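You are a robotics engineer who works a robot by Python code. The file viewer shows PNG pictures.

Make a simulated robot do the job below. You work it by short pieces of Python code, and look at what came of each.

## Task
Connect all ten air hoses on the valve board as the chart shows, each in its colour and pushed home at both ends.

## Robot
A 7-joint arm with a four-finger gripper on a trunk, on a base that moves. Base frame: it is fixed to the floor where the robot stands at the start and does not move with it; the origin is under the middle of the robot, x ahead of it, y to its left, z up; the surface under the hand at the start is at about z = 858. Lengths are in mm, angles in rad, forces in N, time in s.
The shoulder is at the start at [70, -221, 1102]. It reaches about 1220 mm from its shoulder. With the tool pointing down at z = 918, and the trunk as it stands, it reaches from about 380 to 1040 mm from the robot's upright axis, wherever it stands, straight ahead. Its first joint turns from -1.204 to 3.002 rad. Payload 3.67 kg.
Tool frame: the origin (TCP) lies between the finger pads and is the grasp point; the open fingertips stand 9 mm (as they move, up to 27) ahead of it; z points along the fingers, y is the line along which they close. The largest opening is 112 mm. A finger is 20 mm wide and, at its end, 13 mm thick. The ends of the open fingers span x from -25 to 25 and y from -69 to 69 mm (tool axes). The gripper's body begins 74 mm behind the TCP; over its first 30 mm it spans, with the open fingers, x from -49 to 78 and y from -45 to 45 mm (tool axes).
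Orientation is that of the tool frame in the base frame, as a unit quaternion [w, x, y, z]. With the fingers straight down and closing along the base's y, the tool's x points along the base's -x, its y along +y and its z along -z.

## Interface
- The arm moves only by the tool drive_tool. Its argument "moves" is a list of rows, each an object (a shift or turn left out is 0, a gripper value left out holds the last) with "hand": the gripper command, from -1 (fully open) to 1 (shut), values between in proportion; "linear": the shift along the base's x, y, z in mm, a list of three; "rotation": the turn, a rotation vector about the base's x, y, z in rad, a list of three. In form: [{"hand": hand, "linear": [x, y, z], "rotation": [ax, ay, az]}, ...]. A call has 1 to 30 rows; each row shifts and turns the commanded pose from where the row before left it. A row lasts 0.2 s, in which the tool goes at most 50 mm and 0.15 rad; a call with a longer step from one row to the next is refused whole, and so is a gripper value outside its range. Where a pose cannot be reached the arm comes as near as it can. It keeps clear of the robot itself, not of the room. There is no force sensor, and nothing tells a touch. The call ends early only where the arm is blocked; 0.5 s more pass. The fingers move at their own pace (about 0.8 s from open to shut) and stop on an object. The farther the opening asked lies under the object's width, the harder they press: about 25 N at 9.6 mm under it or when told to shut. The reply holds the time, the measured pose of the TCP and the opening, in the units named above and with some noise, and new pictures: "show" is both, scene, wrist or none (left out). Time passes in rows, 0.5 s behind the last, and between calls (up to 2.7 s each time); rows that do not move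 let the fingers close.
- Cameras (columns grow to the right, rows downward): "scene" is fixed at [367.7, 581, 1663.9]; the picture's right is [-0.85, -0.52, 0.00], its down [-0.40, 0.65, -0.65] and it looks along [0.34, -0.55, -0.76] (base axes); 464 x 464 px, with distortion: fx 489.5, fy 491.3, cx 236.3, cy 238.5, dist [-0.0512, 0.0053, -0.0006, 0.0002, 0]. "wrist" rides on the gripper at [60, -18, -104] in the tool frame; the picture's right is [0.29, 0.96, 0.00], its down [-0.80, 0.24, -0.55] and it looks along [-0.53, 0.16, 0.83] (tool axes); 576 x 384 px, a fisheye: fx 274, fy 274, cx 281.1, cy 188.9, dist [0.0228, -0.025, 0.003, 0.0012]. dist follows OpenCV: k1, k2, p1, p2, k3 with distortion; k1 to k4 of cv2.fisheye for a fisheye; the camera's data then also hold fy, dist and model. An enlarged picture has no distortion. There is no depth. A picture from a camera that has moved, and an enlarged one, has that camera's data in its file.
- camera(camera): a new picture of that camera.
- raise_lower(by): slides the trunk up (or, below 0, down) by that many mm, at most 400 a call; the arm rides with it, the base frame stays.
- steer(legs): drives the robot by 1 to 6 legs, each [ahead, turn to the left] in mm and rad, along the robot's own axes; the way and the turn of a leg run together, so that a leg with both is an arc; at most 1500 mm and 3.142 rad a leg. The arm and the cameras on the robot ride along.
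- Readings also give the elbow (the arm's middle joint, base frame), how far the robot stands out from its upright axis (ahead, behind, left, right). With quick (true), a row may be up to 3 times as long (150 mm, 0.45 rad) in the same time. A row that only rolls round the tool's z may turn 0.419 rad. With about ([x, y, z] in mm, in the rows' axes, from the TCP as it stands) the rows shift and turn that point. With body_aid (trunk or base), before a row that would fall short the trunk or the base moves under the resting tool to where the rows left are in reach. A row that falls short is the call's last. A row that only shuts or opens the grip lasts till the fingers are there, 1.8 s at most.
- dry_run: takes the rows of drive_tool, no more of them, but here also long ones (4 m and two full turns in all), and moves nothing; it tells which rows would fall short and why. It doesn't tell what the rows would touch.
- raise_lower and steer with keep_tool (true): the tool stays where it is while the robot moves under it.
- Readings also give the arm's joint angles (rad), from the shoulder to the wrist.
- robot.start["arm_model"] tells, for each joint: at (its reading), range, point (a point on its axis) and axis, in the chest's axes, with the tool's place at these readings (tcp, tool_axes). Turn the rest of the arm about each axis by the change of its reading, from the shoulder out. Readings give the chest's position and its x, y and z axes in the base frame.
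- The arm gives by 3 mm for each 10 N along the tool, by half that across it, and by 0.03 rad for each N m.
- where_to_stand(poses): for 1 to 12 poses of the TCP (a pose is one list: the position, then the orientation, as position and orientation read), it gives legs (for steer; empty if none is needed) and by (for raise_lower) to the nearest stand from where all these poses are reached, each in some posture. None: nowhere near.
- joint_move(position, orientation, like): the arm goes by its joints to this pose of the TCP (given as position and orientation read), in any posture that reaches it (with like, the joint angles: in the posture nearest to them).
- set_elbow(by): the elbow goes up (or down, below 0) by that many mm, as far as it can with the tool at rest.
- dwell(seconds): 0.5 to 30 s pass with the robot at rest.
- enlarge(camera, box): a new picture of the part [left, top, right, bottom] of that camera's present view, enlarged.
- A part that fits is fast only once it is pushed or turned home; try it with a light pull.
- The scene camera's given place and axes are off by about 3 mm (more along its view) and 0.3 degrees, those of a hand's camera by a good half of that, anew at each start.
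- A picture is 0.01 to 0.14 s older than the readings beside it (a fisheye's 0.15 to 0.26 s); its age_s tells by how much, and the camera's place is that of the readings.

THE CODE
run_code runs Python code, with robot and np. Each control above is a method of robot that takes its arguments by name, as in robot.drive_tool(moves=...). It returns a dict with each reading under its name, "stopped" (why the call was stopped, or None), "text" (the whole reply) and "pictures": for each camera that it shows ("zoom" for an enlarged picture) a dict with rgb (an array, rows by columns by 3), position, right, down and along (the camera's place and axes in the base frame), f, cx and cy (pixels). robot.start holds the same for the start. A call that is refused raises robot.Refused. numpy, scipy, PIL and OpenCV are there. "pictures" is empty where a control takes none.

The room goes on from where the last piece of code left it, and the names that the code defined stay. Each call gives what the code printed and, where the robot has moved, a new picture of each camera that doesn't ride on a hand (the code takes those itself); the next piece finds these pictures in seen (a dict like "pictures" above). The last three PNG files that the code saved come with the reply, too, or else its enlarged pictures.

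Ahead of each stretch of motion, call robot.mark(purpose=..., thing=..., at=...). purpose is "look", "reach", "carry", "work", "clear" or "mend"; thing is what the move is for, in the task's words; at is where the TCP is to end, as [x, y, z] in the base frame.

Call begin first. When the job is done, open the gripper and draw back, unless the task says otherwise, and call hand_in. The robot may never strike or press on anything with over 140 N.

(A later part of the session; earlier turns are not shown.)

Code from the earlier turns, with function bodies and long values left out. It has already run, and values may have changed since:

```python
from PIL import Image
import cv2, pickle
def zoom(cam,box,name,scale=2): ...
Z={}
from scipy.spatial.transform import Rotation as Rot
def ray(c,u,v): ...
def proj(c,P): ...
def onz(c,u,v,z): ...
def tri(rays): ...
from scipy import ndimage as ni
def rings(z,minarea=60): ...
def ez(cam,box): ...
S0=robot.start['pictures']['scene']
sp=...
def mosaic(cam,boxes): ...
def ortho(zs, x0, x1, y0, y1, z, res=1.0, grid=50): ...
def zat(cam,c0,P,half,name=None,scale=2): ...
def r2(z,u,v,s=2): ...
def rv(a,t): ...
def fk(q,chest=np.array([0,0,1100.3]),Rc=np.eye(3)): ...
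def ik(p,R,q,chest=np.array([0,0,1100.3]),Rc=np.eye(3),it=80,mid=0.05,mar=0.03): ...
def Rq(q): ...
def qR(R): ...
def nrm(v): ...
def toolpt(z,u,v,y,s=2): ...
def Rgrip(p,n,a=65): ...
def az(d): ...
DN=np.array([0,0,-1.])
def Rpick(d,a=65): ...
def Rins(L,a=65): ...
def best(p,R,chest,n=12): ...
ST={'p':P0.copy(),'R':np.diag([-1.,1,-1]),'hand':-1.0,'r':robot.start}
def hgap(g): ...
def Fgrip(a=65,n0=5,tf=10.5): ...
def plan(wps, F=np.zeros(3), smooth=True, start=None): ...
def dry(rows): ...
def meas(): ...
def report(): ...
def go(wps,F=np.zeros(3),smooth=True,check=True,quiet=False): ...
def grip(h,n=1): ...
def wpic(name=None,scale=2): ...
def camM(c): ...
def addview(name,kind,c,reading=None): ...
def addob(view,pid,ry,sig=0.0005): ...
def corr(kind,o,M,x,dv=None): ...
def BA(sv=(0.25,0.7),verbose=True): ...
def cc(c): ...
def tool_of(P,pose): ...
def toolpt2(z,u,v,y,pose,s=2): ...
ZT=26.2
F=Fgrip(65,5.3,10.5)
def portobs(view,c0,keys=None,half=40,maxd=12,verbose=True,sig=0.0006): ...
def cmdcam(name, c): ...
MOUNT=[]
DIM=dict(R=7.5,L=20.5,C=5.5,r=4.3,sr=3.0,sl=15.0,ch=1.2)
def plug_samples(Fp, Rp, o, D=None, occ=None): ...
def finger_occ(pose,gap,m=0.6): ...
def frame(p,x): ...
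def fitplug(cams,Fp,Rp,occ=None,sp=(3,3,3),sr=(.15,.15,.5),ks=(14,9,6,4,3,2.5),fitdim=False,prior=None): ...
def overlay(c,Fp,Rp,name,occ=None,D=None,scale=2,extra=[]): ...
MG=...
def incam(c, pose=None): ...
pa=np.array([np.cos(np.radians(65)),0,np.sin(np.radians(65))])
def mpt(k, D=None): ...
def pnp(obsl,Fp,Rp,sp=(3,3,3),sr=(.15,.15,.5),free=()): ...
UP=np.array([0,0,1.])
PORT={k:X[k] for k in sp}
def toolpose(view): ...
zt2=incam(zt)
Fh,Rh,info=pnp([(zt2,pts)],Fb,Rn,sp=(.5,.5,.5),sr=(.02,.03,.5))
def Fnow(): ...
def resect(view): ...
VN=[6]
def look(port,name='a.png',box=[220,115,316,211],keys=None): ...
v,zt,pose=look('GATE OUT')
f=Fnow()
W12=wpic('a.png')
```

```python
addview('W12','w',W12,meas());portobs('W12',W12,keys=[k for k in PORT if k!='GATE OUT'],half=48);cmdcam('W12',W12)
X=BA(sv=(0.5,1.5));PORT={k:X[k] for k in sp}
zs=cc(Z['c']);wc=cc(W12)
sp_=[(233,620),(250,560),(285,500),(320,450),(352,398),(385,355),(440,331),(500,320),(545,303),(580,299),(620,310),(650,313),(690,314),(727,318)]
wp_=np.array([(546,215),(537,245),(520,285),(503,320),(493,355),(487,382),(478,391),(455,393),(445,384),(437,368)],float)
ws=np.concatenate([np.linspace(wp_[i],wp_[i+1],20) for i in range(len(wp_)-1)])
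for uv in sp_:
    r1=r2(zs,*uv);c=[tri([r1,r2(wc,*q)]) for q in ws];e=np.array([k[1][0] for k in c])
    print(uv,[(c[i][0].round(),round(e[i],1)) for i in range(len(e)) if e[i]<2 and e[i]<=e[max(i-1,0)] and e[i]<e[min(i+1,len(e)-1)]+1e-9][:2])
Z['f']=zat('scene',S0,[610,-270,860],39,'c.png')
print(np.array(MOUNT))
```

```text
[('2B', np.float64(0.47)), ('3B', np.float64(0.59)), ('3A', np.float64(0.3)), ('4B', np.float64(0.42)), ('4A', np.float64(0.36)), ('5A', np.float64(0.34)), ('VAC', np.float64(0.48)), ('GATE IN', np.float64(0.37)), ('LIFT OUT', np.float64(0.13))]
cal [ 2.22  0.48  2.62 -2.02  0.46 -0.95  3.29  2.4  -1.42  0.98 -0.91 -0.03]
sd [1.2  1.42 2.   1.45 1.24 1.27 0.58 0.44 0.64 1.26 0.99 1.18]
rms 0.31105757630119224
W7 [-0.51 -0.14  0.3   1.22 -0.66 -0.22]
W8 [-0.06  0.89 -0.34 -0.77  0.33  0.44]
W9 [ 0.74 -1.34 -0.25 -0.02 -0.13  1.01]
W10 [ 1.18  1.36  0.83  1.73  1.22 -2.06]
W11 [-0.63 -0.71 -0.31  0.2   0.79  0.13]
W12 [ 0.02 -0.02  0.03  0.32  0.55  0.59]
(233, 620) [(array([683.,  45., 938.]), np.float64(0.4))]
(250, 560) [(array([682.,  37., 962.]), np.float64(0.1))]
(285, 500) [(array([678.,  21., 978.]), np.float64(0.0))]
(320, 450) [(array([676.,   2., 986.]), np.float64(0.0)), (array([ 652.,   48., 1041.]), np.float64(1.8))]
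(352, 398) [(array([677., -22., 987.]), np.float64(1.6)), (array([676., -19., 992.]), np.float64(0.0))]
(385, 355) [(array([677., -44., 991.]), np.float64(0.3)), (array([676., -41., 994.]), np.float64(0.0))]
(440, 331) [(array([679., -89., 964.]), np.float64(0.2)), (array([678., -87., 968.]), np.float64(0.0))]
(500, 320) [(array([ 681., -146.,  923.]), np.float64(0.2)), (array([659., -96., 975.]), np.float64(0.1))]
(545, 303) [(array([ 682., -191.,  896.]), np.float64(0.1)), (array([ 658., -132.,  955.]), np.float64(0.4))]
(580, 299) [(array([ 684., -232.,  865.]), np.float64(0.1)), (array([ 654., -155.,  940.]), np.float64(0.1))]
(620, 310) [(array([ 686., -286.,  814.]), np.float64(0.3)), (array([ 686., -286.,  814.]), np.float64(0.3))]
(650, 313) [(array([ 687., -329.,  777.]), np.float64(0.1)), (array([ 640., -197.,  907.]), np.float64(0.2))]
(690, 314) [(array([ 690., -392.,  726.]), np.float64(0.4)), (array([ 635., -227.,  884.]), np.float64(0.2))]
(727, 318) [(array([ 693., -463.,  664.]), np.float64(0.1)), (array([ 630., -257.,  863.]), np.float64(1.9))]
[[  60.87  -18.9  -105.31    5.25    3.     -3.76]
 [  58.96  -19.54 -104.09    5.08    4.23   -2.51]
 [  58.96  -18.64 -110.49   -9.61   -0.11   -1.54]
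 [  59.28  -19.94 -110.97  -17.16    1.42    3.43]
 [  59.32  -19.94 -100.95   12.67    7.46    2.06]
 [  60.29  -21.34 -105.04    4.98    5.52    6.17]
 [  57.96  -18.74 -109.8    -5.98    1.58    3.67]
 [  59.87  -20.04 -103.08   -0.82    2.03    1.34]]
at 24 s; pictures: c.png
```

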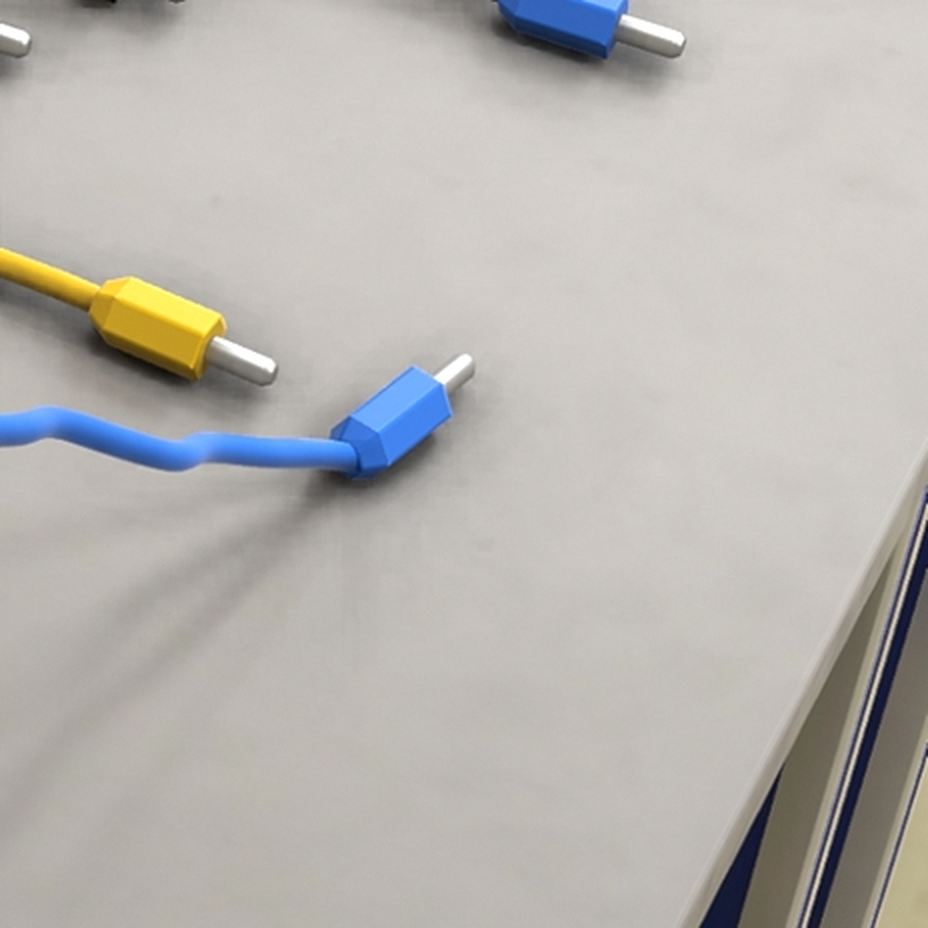

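```python
DIM.update(R=7.3,L=20.7,C=5.0,r=4.2,sl=15.0)
def flatfit(c,tip,rear,z=856.5,s=2):
    c=cc(c) if 'age_s' in c and not c.get('cor') else c
    o,d=r2(c,*tip,s);a=o+d*(z-o[2])/d[2];o,d=r2(c,*rear,s);b=o+d*(z-o[2])/d[2]
    p=nrm(a-b);print('len',np.linalg.norm(a-b));return (a-p*15+b+p*25.7)/2,p
zf=cc(Z['f'])
a=np.array([onz(zf,(u+.5)/2-.5,(v+.5)/2-.5,863) for u,v in [(414,367),(444,385),(347,417),(378,435)]]);print(a)
Fp=(a[0]+a[1])/2-UP*6.5;pp=nrm(a[0]+a[1]-a[2]-a[3]);print(Fp,pp)
Fp2,Rp2,info=fitplug([zf],Fp,frame(pp,np.cross(UP,pp)),sp=(2,.1,2),sr=(.01,.1,.02),ks=(5,4,3,2.5))
print(Fp2,Rp2[:,2],info['n'],info['inl']);overlay(zf,Fp2,Rp2,'a.png');
dp=np.degrees(np.arctan2(Rp2[1,2],Rp2[0,2]));print(dp)
def azof(p): return np.degrees(np.arctan2(p[1],p[0]))
def Rv(d): return np.c_[az(d),np.cross(DN,az(d)),DN]   # tool down, camera toward azimuth d
wps=[([640,40,1120],Rv(180),hgap(30)),(Fp2+[10,20,200],Rpick(dp,35)),(Fp2+[0,0,110],Rpick(dp,60))]
rows,*_=plan(wps,F);print(len(rows),dry(rows))
rows,*_=plan(wps+[(Fp2+az(dp)*30,Rpick(dp))],F);print(len(rows),dry(rows))
```

```text
[[ 628.69 -287.09  863.  ]
 [ 621.26 -285.34  863.  ]
 [ 634.05 -266.36  863.  ]
 [ 626.5  -264.79  863.  ]]
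[ 624.97 -286.22  856.5 ] [-0.25 -0.97  0.  ]
[ 625.34 -286.52  856.5 ] [-0.24 -0.97 -0.  ] 102 89
-104.04521258795674
29 every row is in reach
32 every row is in reach
at 24 s; pictures: scene, a.png
```

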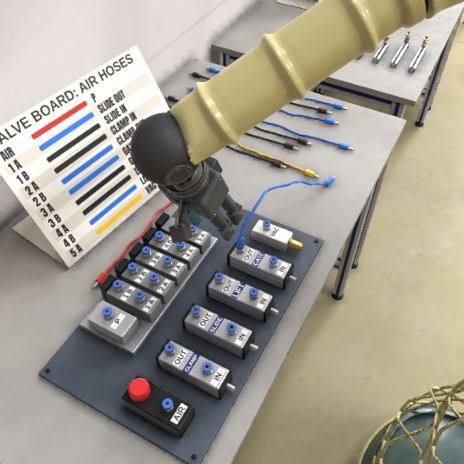

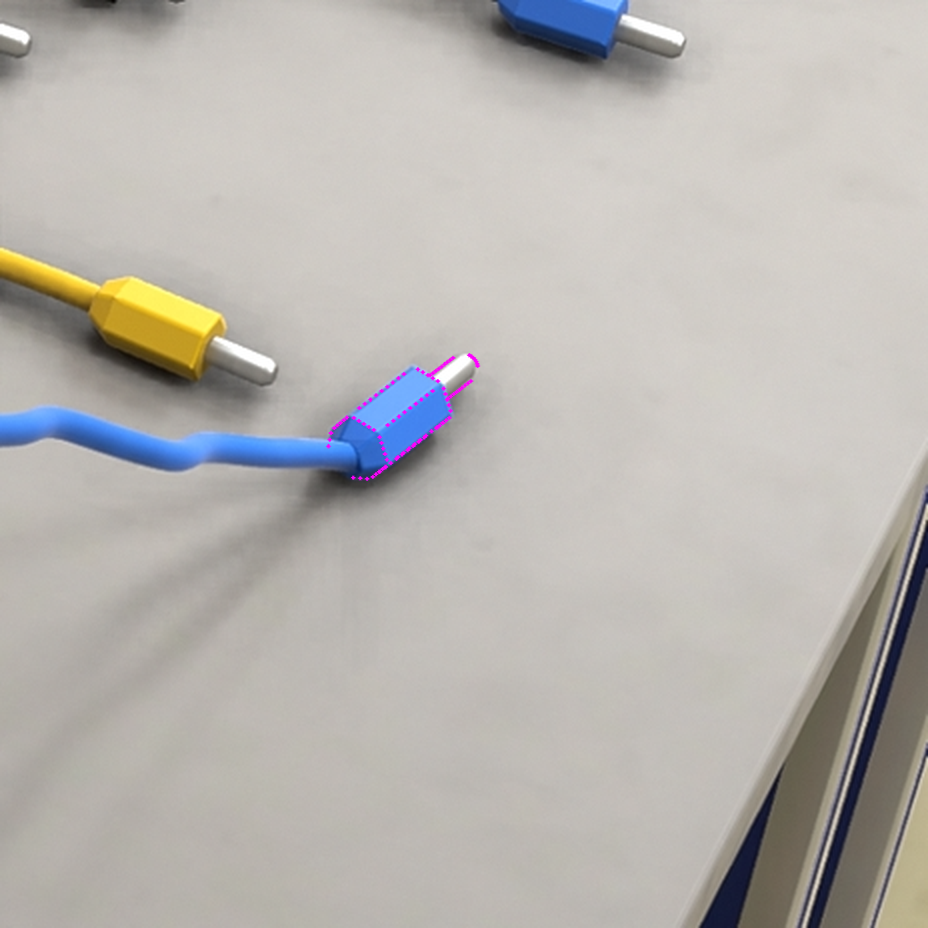

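```python
C0=np.array([-25,0,ZT]);pp=az(dp)
robot.mark(purpose='reach',thing='free end of the blue hose',at=(Fp2-Rpick(dp)@F).tolist())
c0=Fp2-pp*10.5
go([([650,-30,1110],Rv(170),hgap(36)),(c0+[0,10,150],Rpick(dp,30),hgap(30)),(c0+pp*10+UP*22,Rpick(dp,48),None,30)],C0)
W13=wpic('a.png');Z['c']=zoom('scene',[220,110,380,270],'c.png')
```

```text
30 rows
t 30.2 pos [ 627.1 -283.3  913.7] err [ 0.98  0.08 -0.91] rot err mrad [ 2.08  3.92 -3.38] gap 30.4 q [ 2.21  0.49  0.67  1.99 -1.35 -1.71 -0.17] chest [-0.1, 0.0, 1101.7] stop None
at 30 s; pictures: scene, a.png, c.png
```

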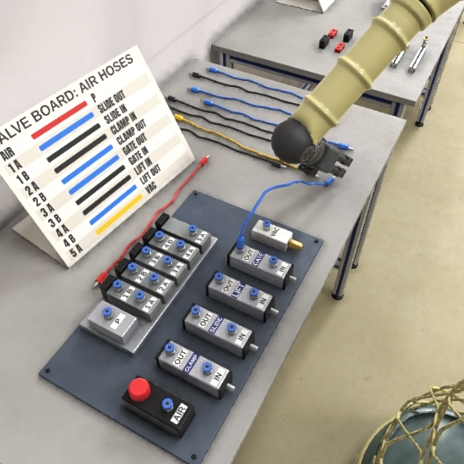

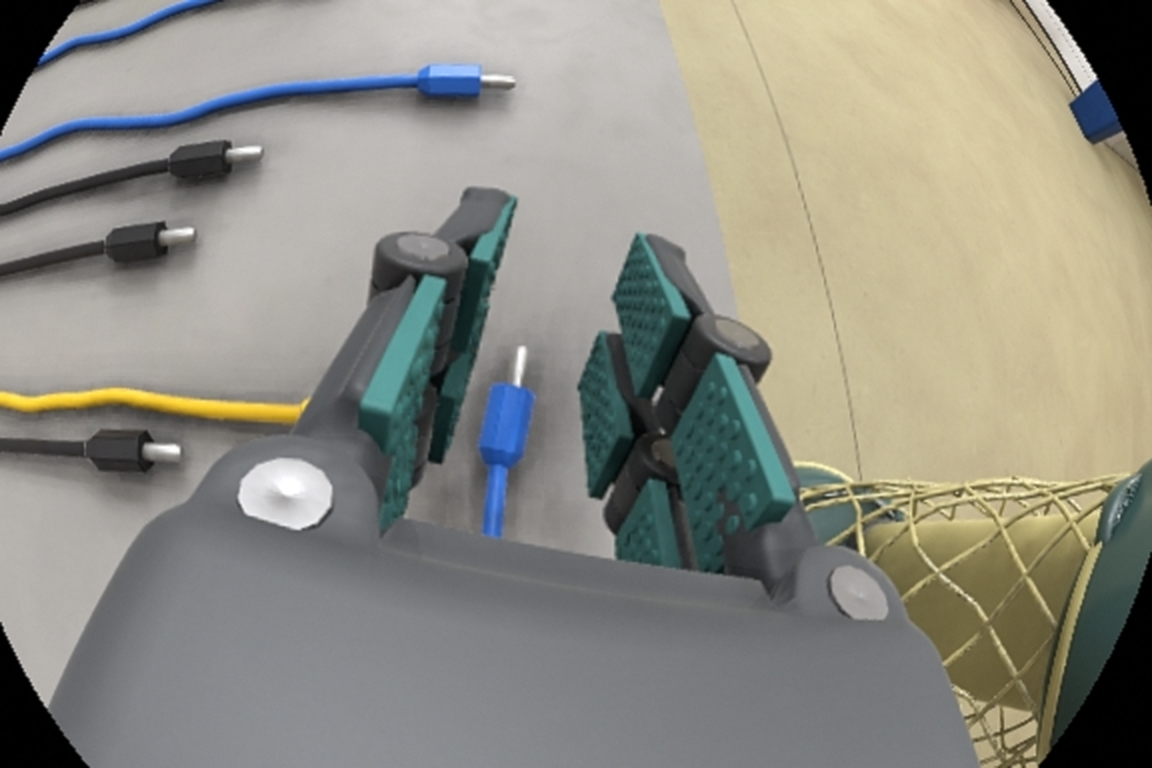

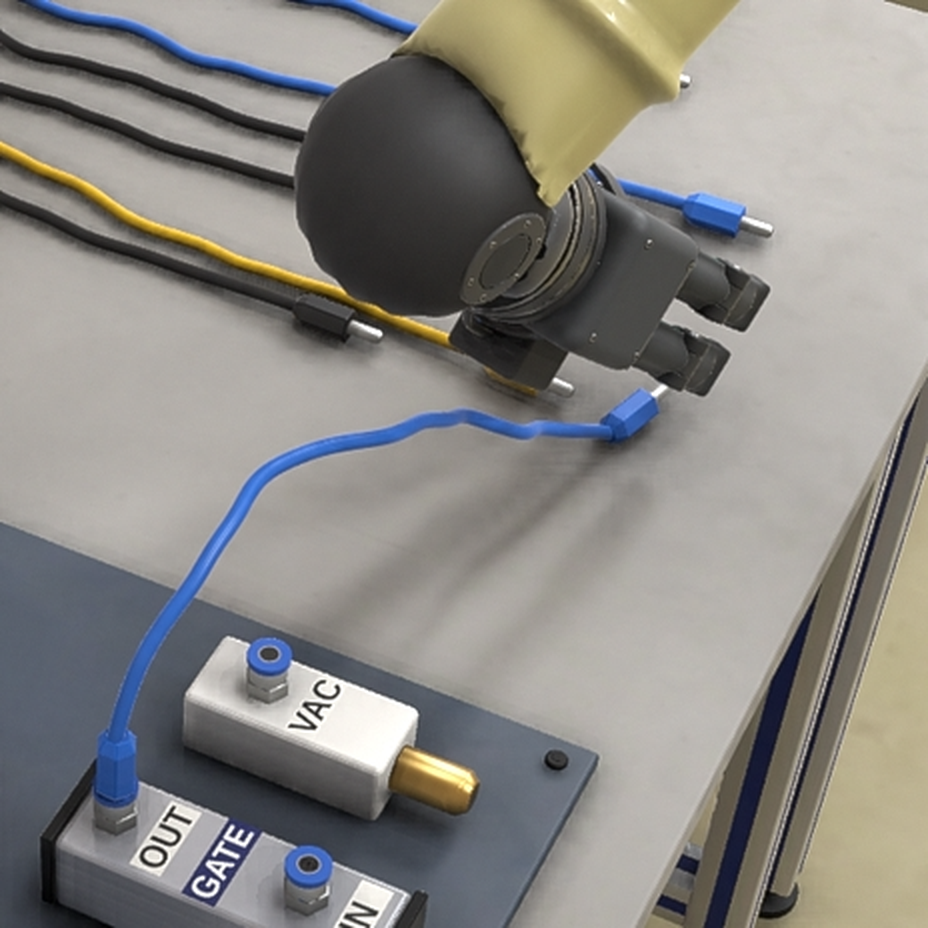

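```python
Z['box1']=(cc(Z['c']),(ST['p'].copy(),ST['R'].copy()))
go([(c0+pp*15+UP*5,Rpick(dp,65),None,20)],C0)
W14=wpic('a.png');Z['c']=zoom('scene',[220,110,380,270],'c.png')
```

```text
5 rows
t 31.6 pos [ 629.1 -277.7  896.9] err [1.66 0.4  1.67] rot err mrad [ 2.96  1.7  -5.08] gap 30.4 q [ 2.2   0.2   0.45  1.92 -1.25 -1.7  -0.17] chest [-0.4, -0.1, 1101.9] stop None
at 32 s; pictures: scene, a.png, c.png
```

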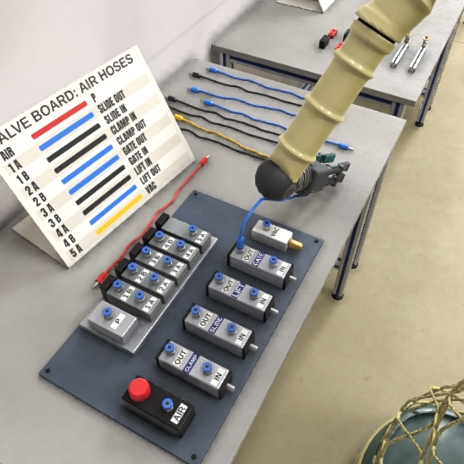

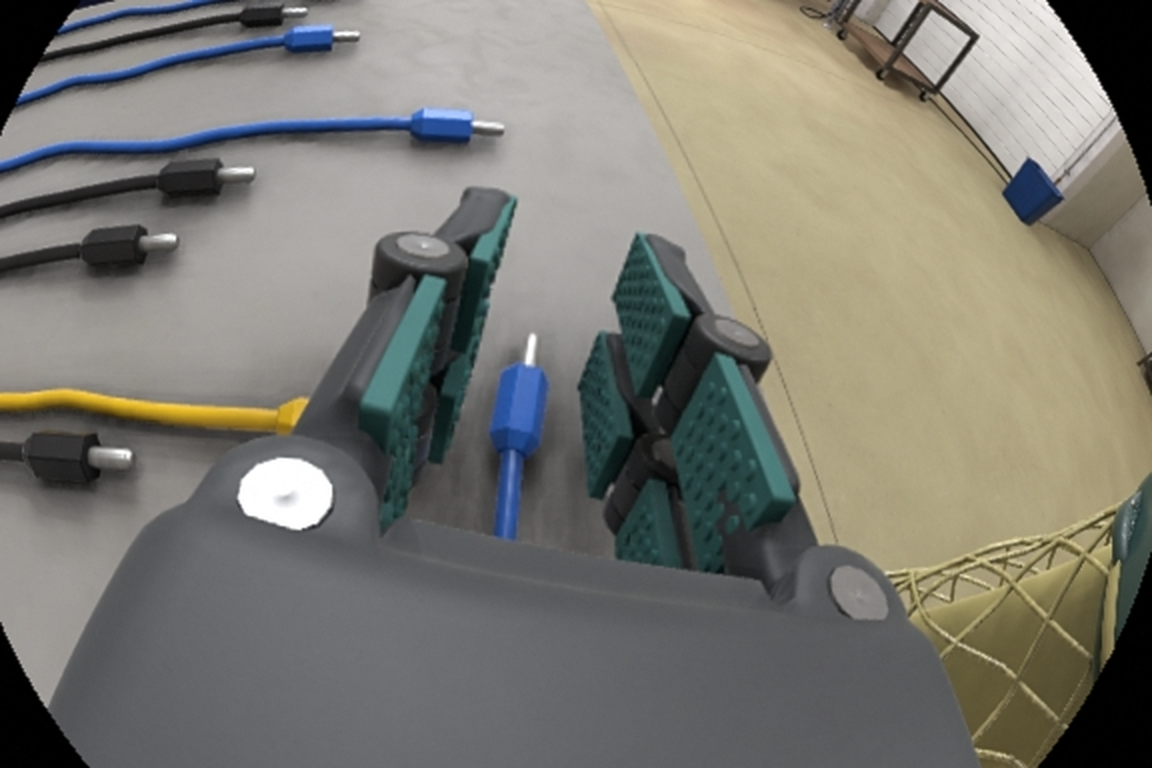

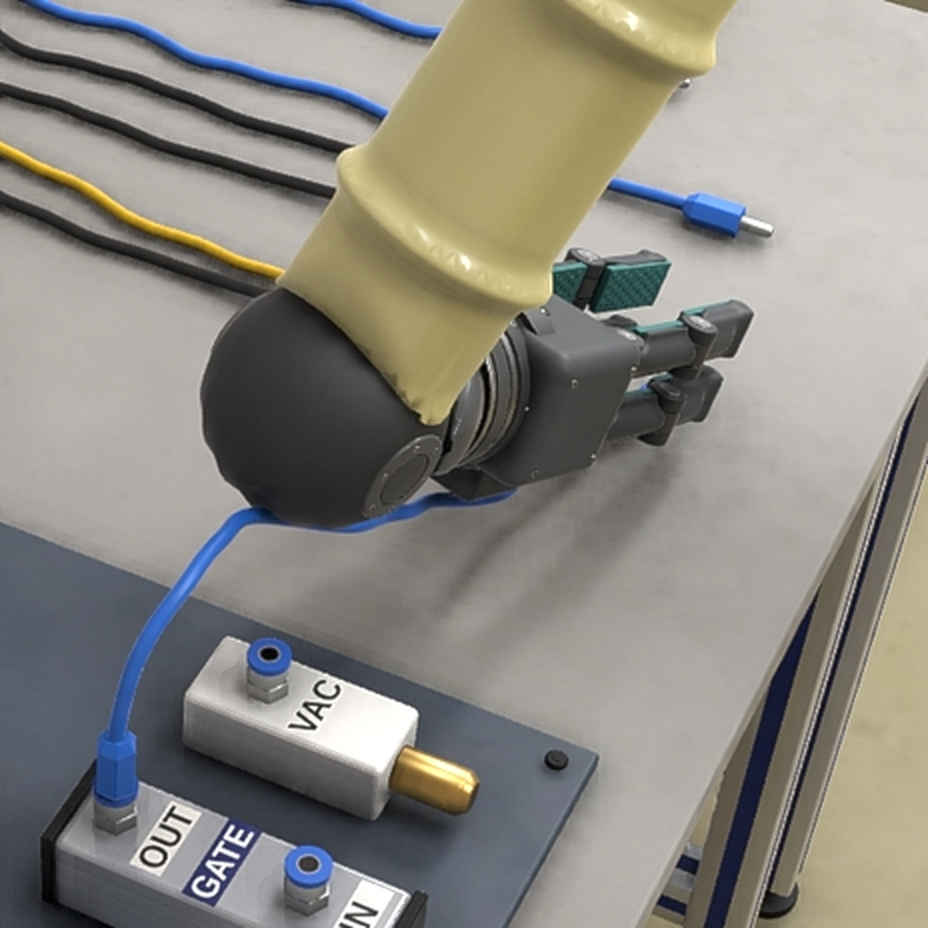

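```python
def cmdpose(): return (ST['p'].copy(),ST['R'].copy())
def estpose(c):
    # blend of commanded pose, reading and the stated camera place
    p,R=meas();Rc=camM(c)@MG['M'].T;pc=np.array(c['position'])-Rc@MG['o']
    return (.4*ST['p']+.3*p+.3*pc),Rot.from_matrix(np.array([ST['R'],R,Rc])).mean([.3,.35,.35]).as_matrix()
MG['o']=np.array([59.8,-18.9,-104.1])
def wflat(c,tip,rear,z=856.5,name='a.png',s=2):
    pose=estpose(c);cw=incam(c,pose);cw['cor']=1
    Fp,pp=flatfit(cw,tip,rear,z,s)
    zz=incam(zat('wrist',cw,Fp-pp*5,48),pose)
    occ=finger_occ(pose,ST['r']['finger_gap']+1,0)
    Fp,Rp,info=fitplug([zz],Fp,frame(pp,np.cross(UP,pp)),occ,sp=(2,.1,2),sr=(.01,.1,.02),ks=(14,10,7,5,4,3))
    overlay(zz,Fp,Rp,name,occ);print('F',Fp,'az',azof(Rp[:,2]),info['n'],info['inl'],'in tool',pose[1].T@(Fp-pose[0]),'pose off',pose[0]-ST['p'])
    return Fp,Rp,pose
Fp,Rp,pose=wflat(W14,(532,337),(513,452))
```

```text
len 39.468104132073556
F [ 624.08 -291.59  856.43] az -104.16996735677812 97 66 in tool [-29.75   0.14  29.61] pose off [0.33 0.2  0.71]
at 32 s; pictures: a.png
```

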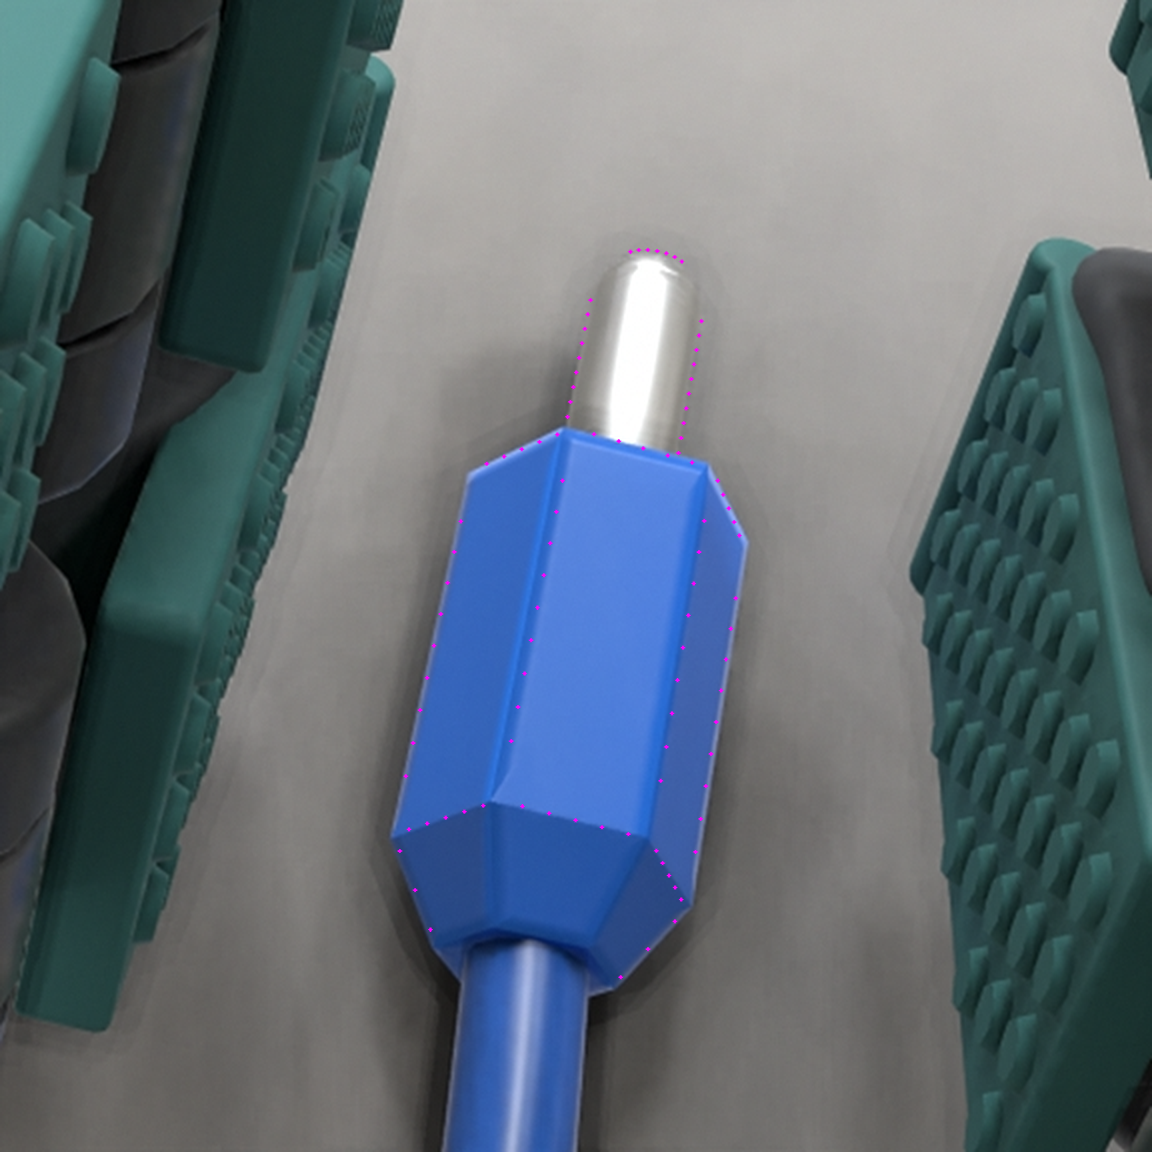

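```python
F=np.array([-16.3,0,32.2])
go([(Fp+Rp[:,2]*1.2-UP*.3,Rpick(azof(Rp[:,2])),hgap(24),6)],F)
grip(1)
Rn=frame(pa,[0,1,0])
def inhand_pic(name='a.png',box=[220,125,316,221]):
    z=incam(ez('wrist',box));Image.fromarray(z['rgb']).resize((1152,1152),Image.LANCZOS).save(name);return z
zh=inhand_pic()
```

```text
5 rows
t 33.0 pos [ 630.5 -271.   886.4] err [1.26 0.14 1.89] rot err mrad [ 3.81  2.35 -1.57] gap 23.7 q [ 2.18  0.18  0.46  1.91 -1.24 -1.69 -0.16] chest [-0.3, -0.3, 1101.9] stop None
t 33.6 pos [ 630.7 -271.3  886. ] err [ 1.46 -0.16  1.49] rot err mrad [ 3.81  2.35 -1.57] gap 15.2 q [ 2.18  0.18  0.46  1.91 -1.24 -1.69 -0.16] chest [-0.3, -0.3, 1101.9] stop None
at 34 s; pictures: scene, a.png
```

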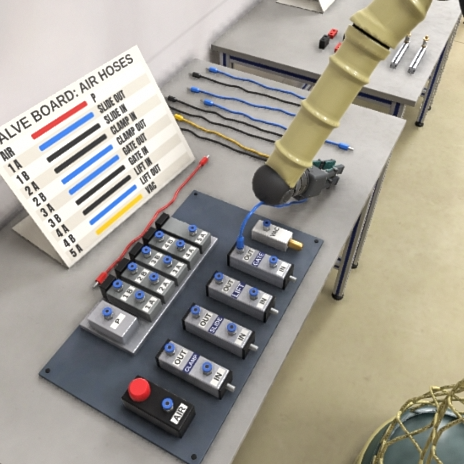

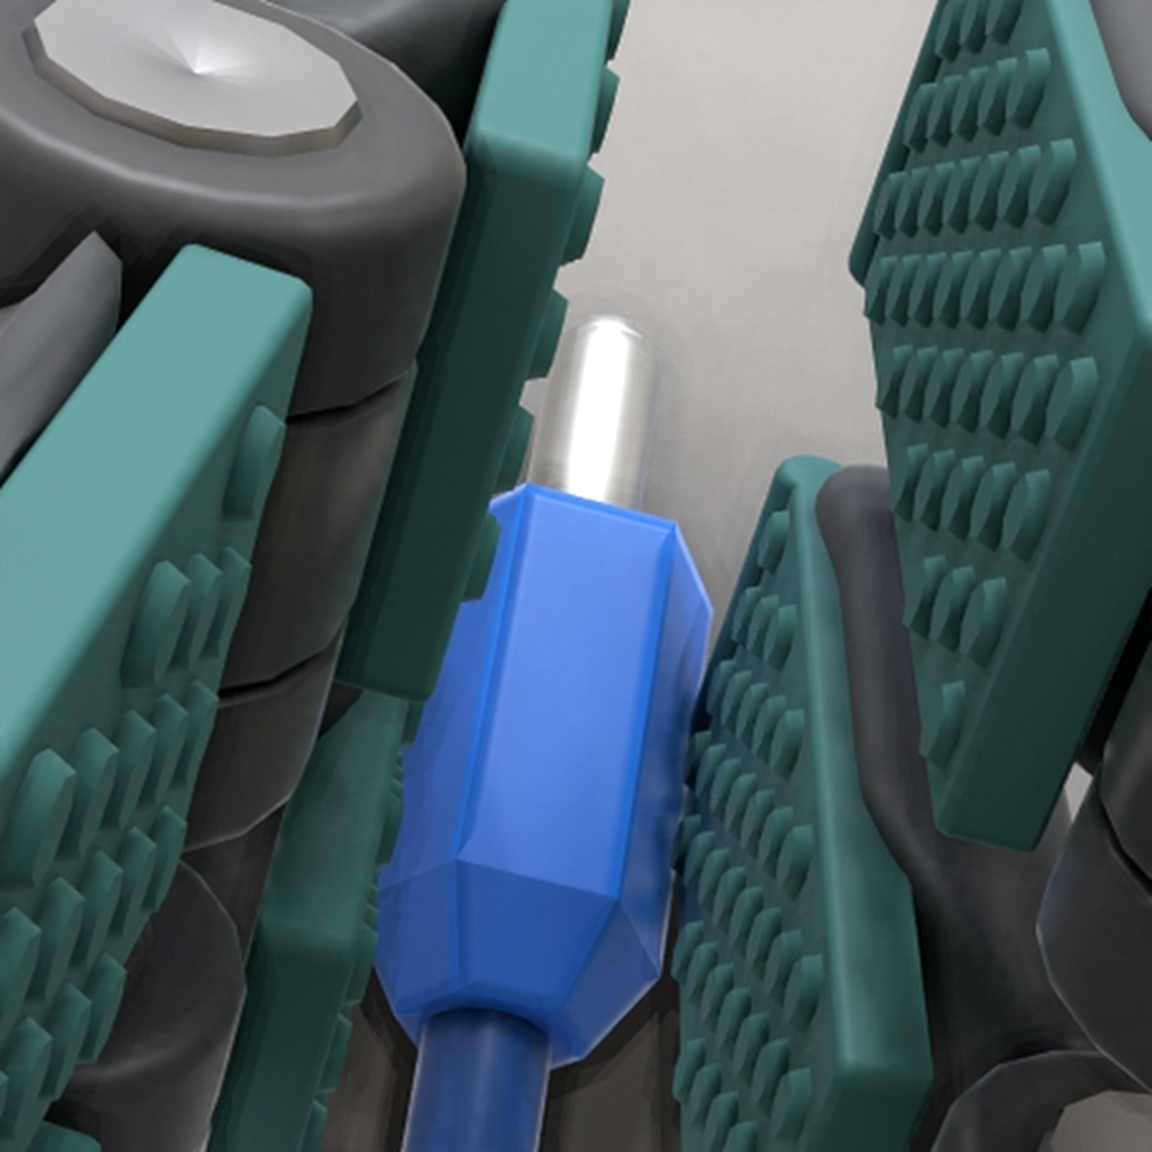

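```python
def inhand(z,pts,F0=None,R0_=None,sp=(.5,1,1),sr=(.03,.03,.5)):
    F0=F if F0 is None else F0;R0_=Rn if R0_ is None else R0_
    f,R,info=pnp([(z,pts)],np.array(F0,float),R0_,sp=sp,sr=sr)
    print('Fh',f,'a',round(float(np.degrees(np.arctan2(R[2,2],R[0,2]))),1),'side',round(float(np.degrees(R[1,2])),1),info);return f,R
zh=incam(zh)
Fh,Rh=inhand(zh,{'A0':(714,611),'A5':(676,521),'A4':(527,483),'B5':(617,897),'B4':(459,860),'B0':(661,974),'C5':(559,1022),'C4':(458,1000),'C0':(581,1058)},F0=[-17.5,0,31],sp=(.5,1.5,1.5))
# gripper boxes in the tool frame
def gboxes(gap):
    g=gap/2;B=[]
    for x0 in(-25,5):
        for s in(1,-1):
            B.append(('tip',[x0,min(s*g,s*(g+13)),-21],[x0+20,max(s*g,s*(g+13)),ZT+.5]))
            B.append(('knuckle',[x0-1,min(s*(g+3),s*(g+22)),-31],[x0+21,max(s*(g+3),s*(g+22)),-12]))
            B.append(('prox',[x0,min(s*(g+3),s*38),-74],[x0+20,max(s*(g+3),s*38),-31]))
    B+=[('body',[-49,-45,-150],[45,45,-74]),('cam',[45,-42,-135],[85,2,-88]),('box',[-72,-25,-150],[-45,25,-100]),('wrist',[-55,-55,-280],[55,55,-150])]
    return [(n,np.array(a,float),np.array(b,float)) for n,a,b in B]
DONE={'GATE OUT':'blue'}
def obstacles(skip=()):
    O=[]
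    for k,P in PORT.items():
        if k in skip: continue
        for z in np.arange(-20,0.1,2.5):
            for a in np.arange(0,360,20): O.append((k,P+az(a)*(8.3 if z>-14 else 9.3)+UP*z))
        if k in DONE:
            for z in np.arange(2,27,3):
                for a in np.arange(0,360,30): O.append((k+' plug',P+az(a)*(7.5 if z<22 else 5)+UP*z))
    for z in(905,915,925):
        for a in np.arange(0,360,15): O.append(('red knob',np.array([674,384,z])+az(a)*19))
    return [o[0] for o in O],np.array([o[1] for o in O])
def clearance(p,R,gap,skip=(),n=3):
    nm,O=obstacles(skip);Q=(O-p)@R;res={}
    for b,lo,hi in gboxes(gap):
        d=np.linalg.norm(np.maximum(0,np.maximum(lo-Q,Q-hi)),axis=1);i=d.argmin()
        if d[i]<res.get((b,nm[i]),99): res[(b,nm[i])]=round(float(d[i]),1)
    return sorted(res.items(),key=lambda t:t[1])[:n]
def Rput(L,Rh):
    # tool orientation that stands the held plug upright with the hand leaning toward azimuth L
    p=Rh[:,2];e=nrm(np.array([1,0,0.])-p*p[0]);A=np.c_[p,e,np.cross(p,e)];B=np.c_[DN,az(L),np.cross(DN,az(L))];return B@A.T
for L in(3,20,35,46,55,183):
    R=Rput(L,Rh);print(L,clearance(PORT['3A']-R@Fh,R,15.3,['3A']),clearance(PORT['3A']-R@Fh,R,22,['3A'],1))
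for L in (3,46):
    wps=[(Fnow()+[0,10,50],Rpick(dp,55)),([690,-200,1000],Rput(-85,Rh)),([780,-50,1020],Rput(-25,Rh)),(PORT['3A']+[10,-20,80],Rput(L,Rh)),(PORT['3A']+UP*-7,None)]
    rows,*_=plan(wps,Fh);print(L,len(rows),dry(rows))
```

```text
Fh [-18.03  -0.5   29.48] a 64.2 side -0.7 {'rms': 2.61, 'sd': array([0.11, 0.53, 0.39, 0.01, 0.  , 0.01]), 'D': {}}
3 [(('tip', '3B'), 0.0), (('tip', '4A'), 16.8), (('tip', '2A'), 17.6)] [(('tip', '3B'), 2.6)]
20 [(('tip', '3B'), 0.0), (('tip', '2B'), 6.9), (('tip', '2A'), 15.5)] [(('tip', '3B'), 0.0)]
35 [(('tip', '3B'), 0.0), (('tip', '2B'), 9.2), (('tip', '2A'), 12.5)] [(('tip', '3B'), 0.0)]
46 [(('tip', '3B'), 3.6), (('tip', '2A'), 4.6), (('knuckle', '2B'), 19.0)] [(('tip', '3B'), 0.5)]
55 [(('tip', '2A'), 0.0), (('tip', '3B'), 9.2), (('knuckle', '2B'), 18.1)] [(('tip', '2A'), 0.0)]
183 [(('tip', '2A'), 16.8), (('tip', '4A'), 17.5), (('knuckle', '4A'), 39.6)] [(('tip', '2A'), 13.5)]
3 30 every row is in reach
46 34 every row is in reach
at 34 s; pictures: scene
```

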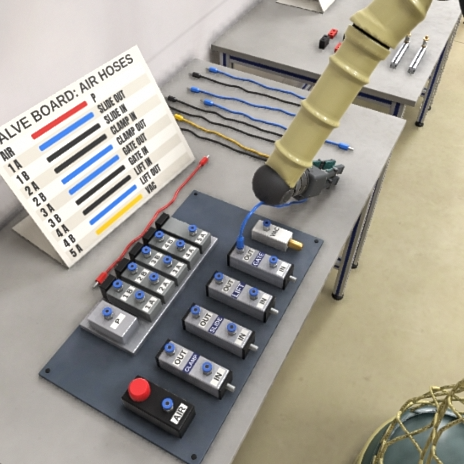

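```python
import os,glob
print(sorted(os.listdir('.'))[-8:],len(os.listdir('.')))
def padocc(c,dil=4):
    im=cv2.GaussianBlur(c['rgb'].astype(np.float32),(0,0),1.2);r,g,b=im[...,0],im[...,1],im[...,2]
    m=(g>1.25*r+3)&(g>0.92*b)&(b>0.7*g)
    m=ni.binary_dilation(ni.binary_opening(m,iterations=2),iterations=dil)
    def f(P,o):
        uv=np.clip(np.round(proj(c,P)).astype(int),0,m.shape[0]-1);return m[uv[:,1],uv[:,0]]
    return f
DIM.update(R=7.35,L=20.7,C=5.0,r=4.2,sl=14.6,sr=2.85,ch=1.0)
def hfit(z,f,R,name='a.png',sp=(.5,1.5,1.5),sr=(.03,.03,.1),ks=(6,4,3,3)):
    occ=padocc(z);f,R,info=fitplug([z],np.array(f,float),R,occ,sp=sp,sr=sr,ks=ks)
    print('edge Fh',f,'a',round(float(np.degrees(np.arctan2(R[2,2],R[0,2]))),1),'side',round(float(np.degrees(R[1,2])),1),info['n'],info['inl'],info['sd'][:3])
    overlay(z,f,R,name,occ);return f,R
f2,R2=hfit(zh,Fh,Rh)
p,R=toolpose('W7');print('truth 1st grasp',R.T@(PORT['GATE OUT']-p))
z1=incam(zt2)
f1,R1_=inhand(z1,{'A0':(723,817),'A5':(686,727),'A4':(538,688),'B5':(622,1090),'B4':(468,1054)},F0=[-17,0,32],sp=(.5,1.5,1.5))
f1,R1_=hfit(z1,f1,R1_,'b.png')
# by the table plane
pose=estpose(wpic());zw=incam(zh,pose);o=zw['position'];d=pose[0]+pose[1]@f2-o;q=o+d*(856.5-o[2])/d[2];print('by table',pose[1].T@(q-pose[0]))
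```

```text
['b.png', 'c.png', 'now.json', 'pics', 'printed.txt', 'w0.png', 'z0.png', 'z1.png'] 13
edge Fh [-17.78  -0.61  28.86] a 64.9 side -0.4 76 62 [0.05 0.31 0.23]
truth 1st grasp [-17.25  -0.24  32.22]
Fh [-17.19  -0.36  31.78] a 64.4 side -0.0 {'rms': 1.2, 'sd': array([0.14, 0.74, 0.58, 0.01, 0.  , 0.01]), 'D': {}}
edge Fh [-16.75  -0.41  31.2 ] a 64.2 side 0.1 75 57 [0.06 0.38 0.29]
by table [-17.88  -0.59  29.04]
at 34 s; pictures: a.png, b.png
```

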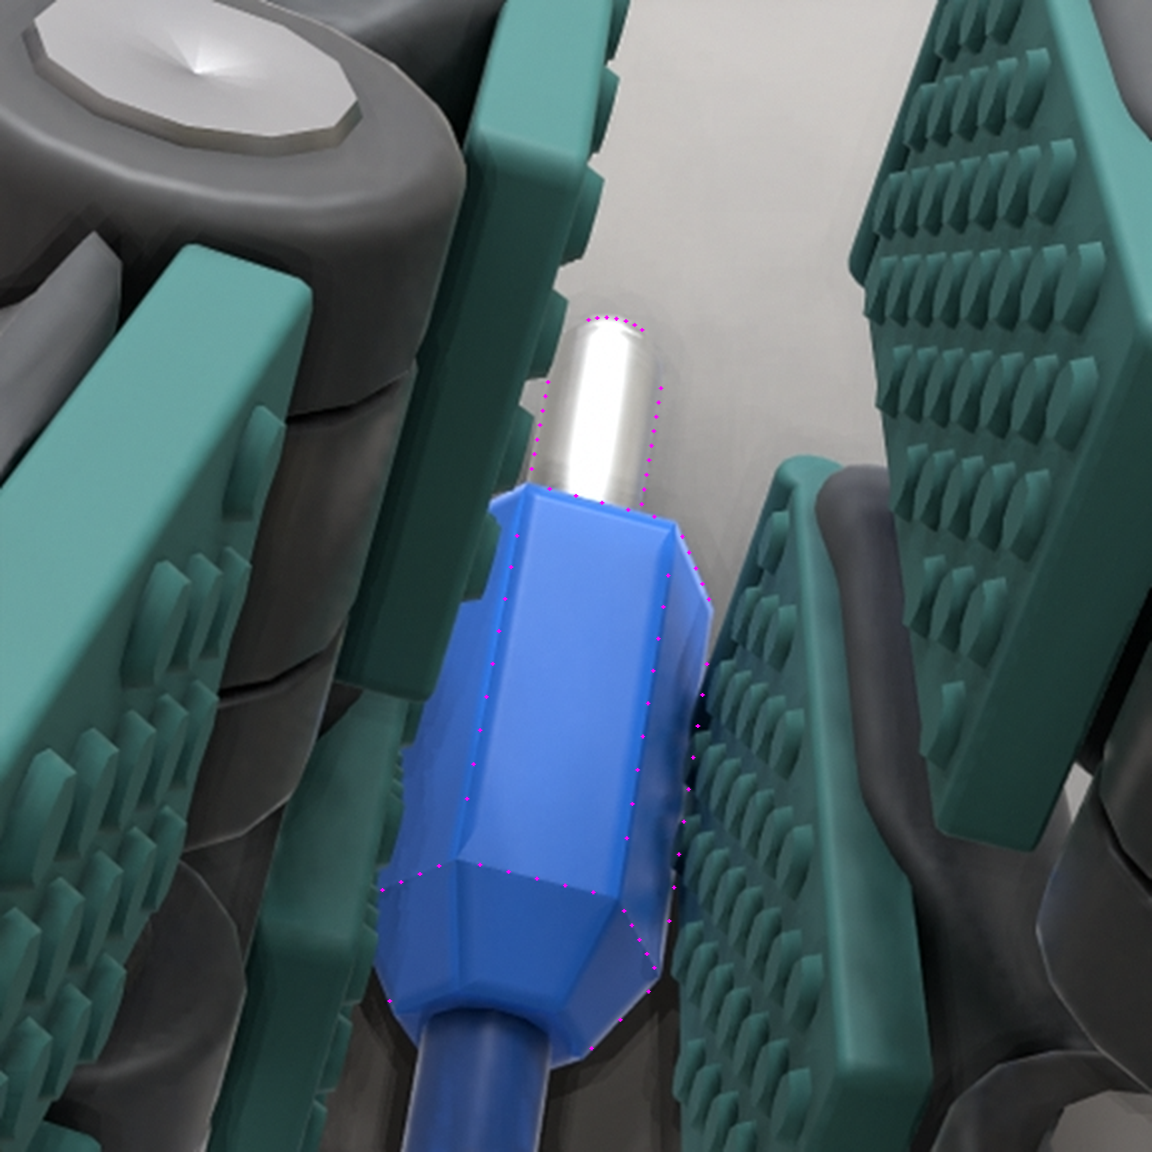

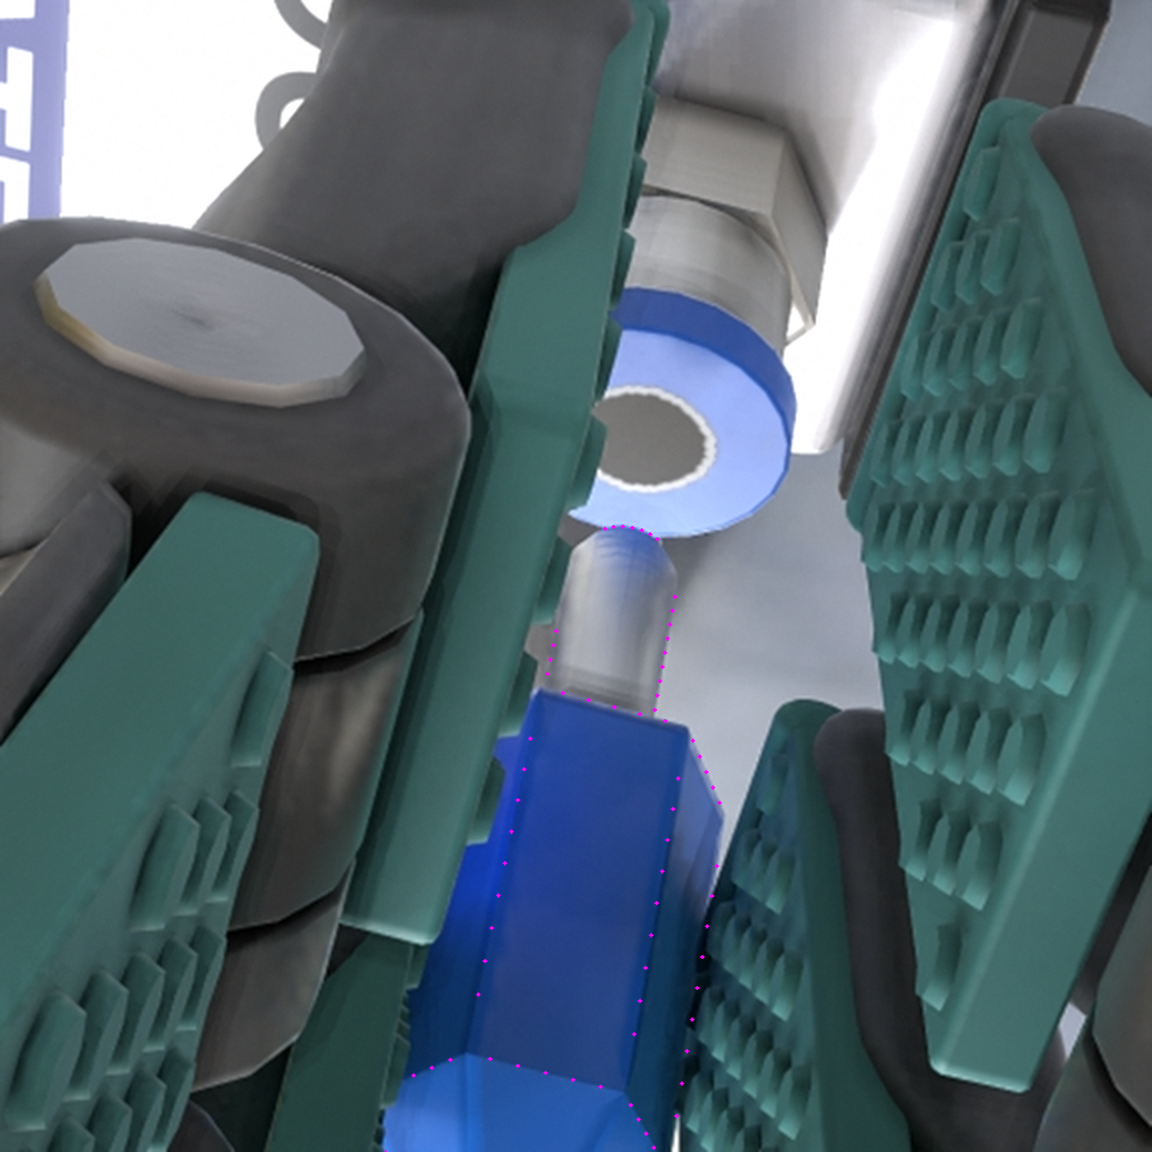

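```python
DIM.update(R=7.4,L=20.85,C=5.03,r=4.23,sl=14.7,sr=2.87)
Fh,Rh=hfit(zh,f2,R2,None)
Rh=frame(pa,Rh[:,0])
R=Rput(47,Rh)
robot.mark(purpose='carry',thing='blue hose to 3A',at=(PORT['3A']-R@Fh).tolist())
wps=[(Fnow()+[5,15,45],Rpick(dp,57)),([700,-170,1000],Rput(-70,Rh)),(PORT['3A']+[5,-25,75],R),(PORT['3A']+UP*23,None,None,28)]
print(len(plan(wps,Fh)[0]))
go(wps,Fh)
def precheck(port,name='a.png'):
    global Fh,Rh
    VN[0]+=1;v='V%d'%VN[0];c=wpic('b.png');addview(v,'w',c,meas());portobs(v,c,keys=[k for k in PORT if k!=port and k not in DONE],half=48)
    p,R=resect(v);zr=ez('wrist',[220,112,316,208]);z=incam(zr)
    Fh,Rh=hfit(z,Fh,Rh,None)
    Pt=R.T@(PORT[port]-p);ring=[R.T@(PORT[port]+az(a)*r_-p) for a in range(0,360,30) for r_ in(4.05,8.2)]
    overlay(z,Fh,Rh,name,padocc(z),extra=ring+[Pt])
    tip=p+R@(Fh+Rh[:,2]*14.7);e=tip-PORT[port]
    print(v,'off cmd',p-ST['p'],'tip-port',e,'axis',R@Rh[:,2]);return e,v,zr
e,v,zr=precheck('3A')
```

```text
edge Fh [-18.23  -0.5   29.6 ] a 65.0 side -0.4 76 65 [0.05 0.31 0.24]
33
33 rows
t 41.0 pos [803.8 174.7 963.6] err [1.75 0.15 1.64] rot err mrad [-1.58  4.81 -0.84] gap 15.2 q [ 1.83 -0.11  1.21  0.94 -1.07 -1.86 -2.99] chest [0.8, 1.0, 1100.9] stop None
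[('1A', np.float64(1.43)), ('2B', np.float64(1.28)), ('2A', np.float64(1.33)), ('3B', np.float64(1.23)), ('VAC', np.float64(0.85)), ('LIFT IN', np.float64(0.98)), ('SLIDE OUT', np.float64(1.14)), ('SLIDE IN', np.float64(1.1)), ('CLAMP OUT', np.float64(1.11)), ('CLAMP IN', np.float64(1.18))]
edge Fh [-18.08  -0.47  29.68] a 64.3 side -0.3 73 61 [0.06 0.35 0.27]
V12 off cmd [ 1.66 -1.19  0.42] tip-port [ 1.67 -1.03  8.74] axis [ 0.    0.01 -1.  ]
at 41 s; pictures: scene, b.png, a.png
```

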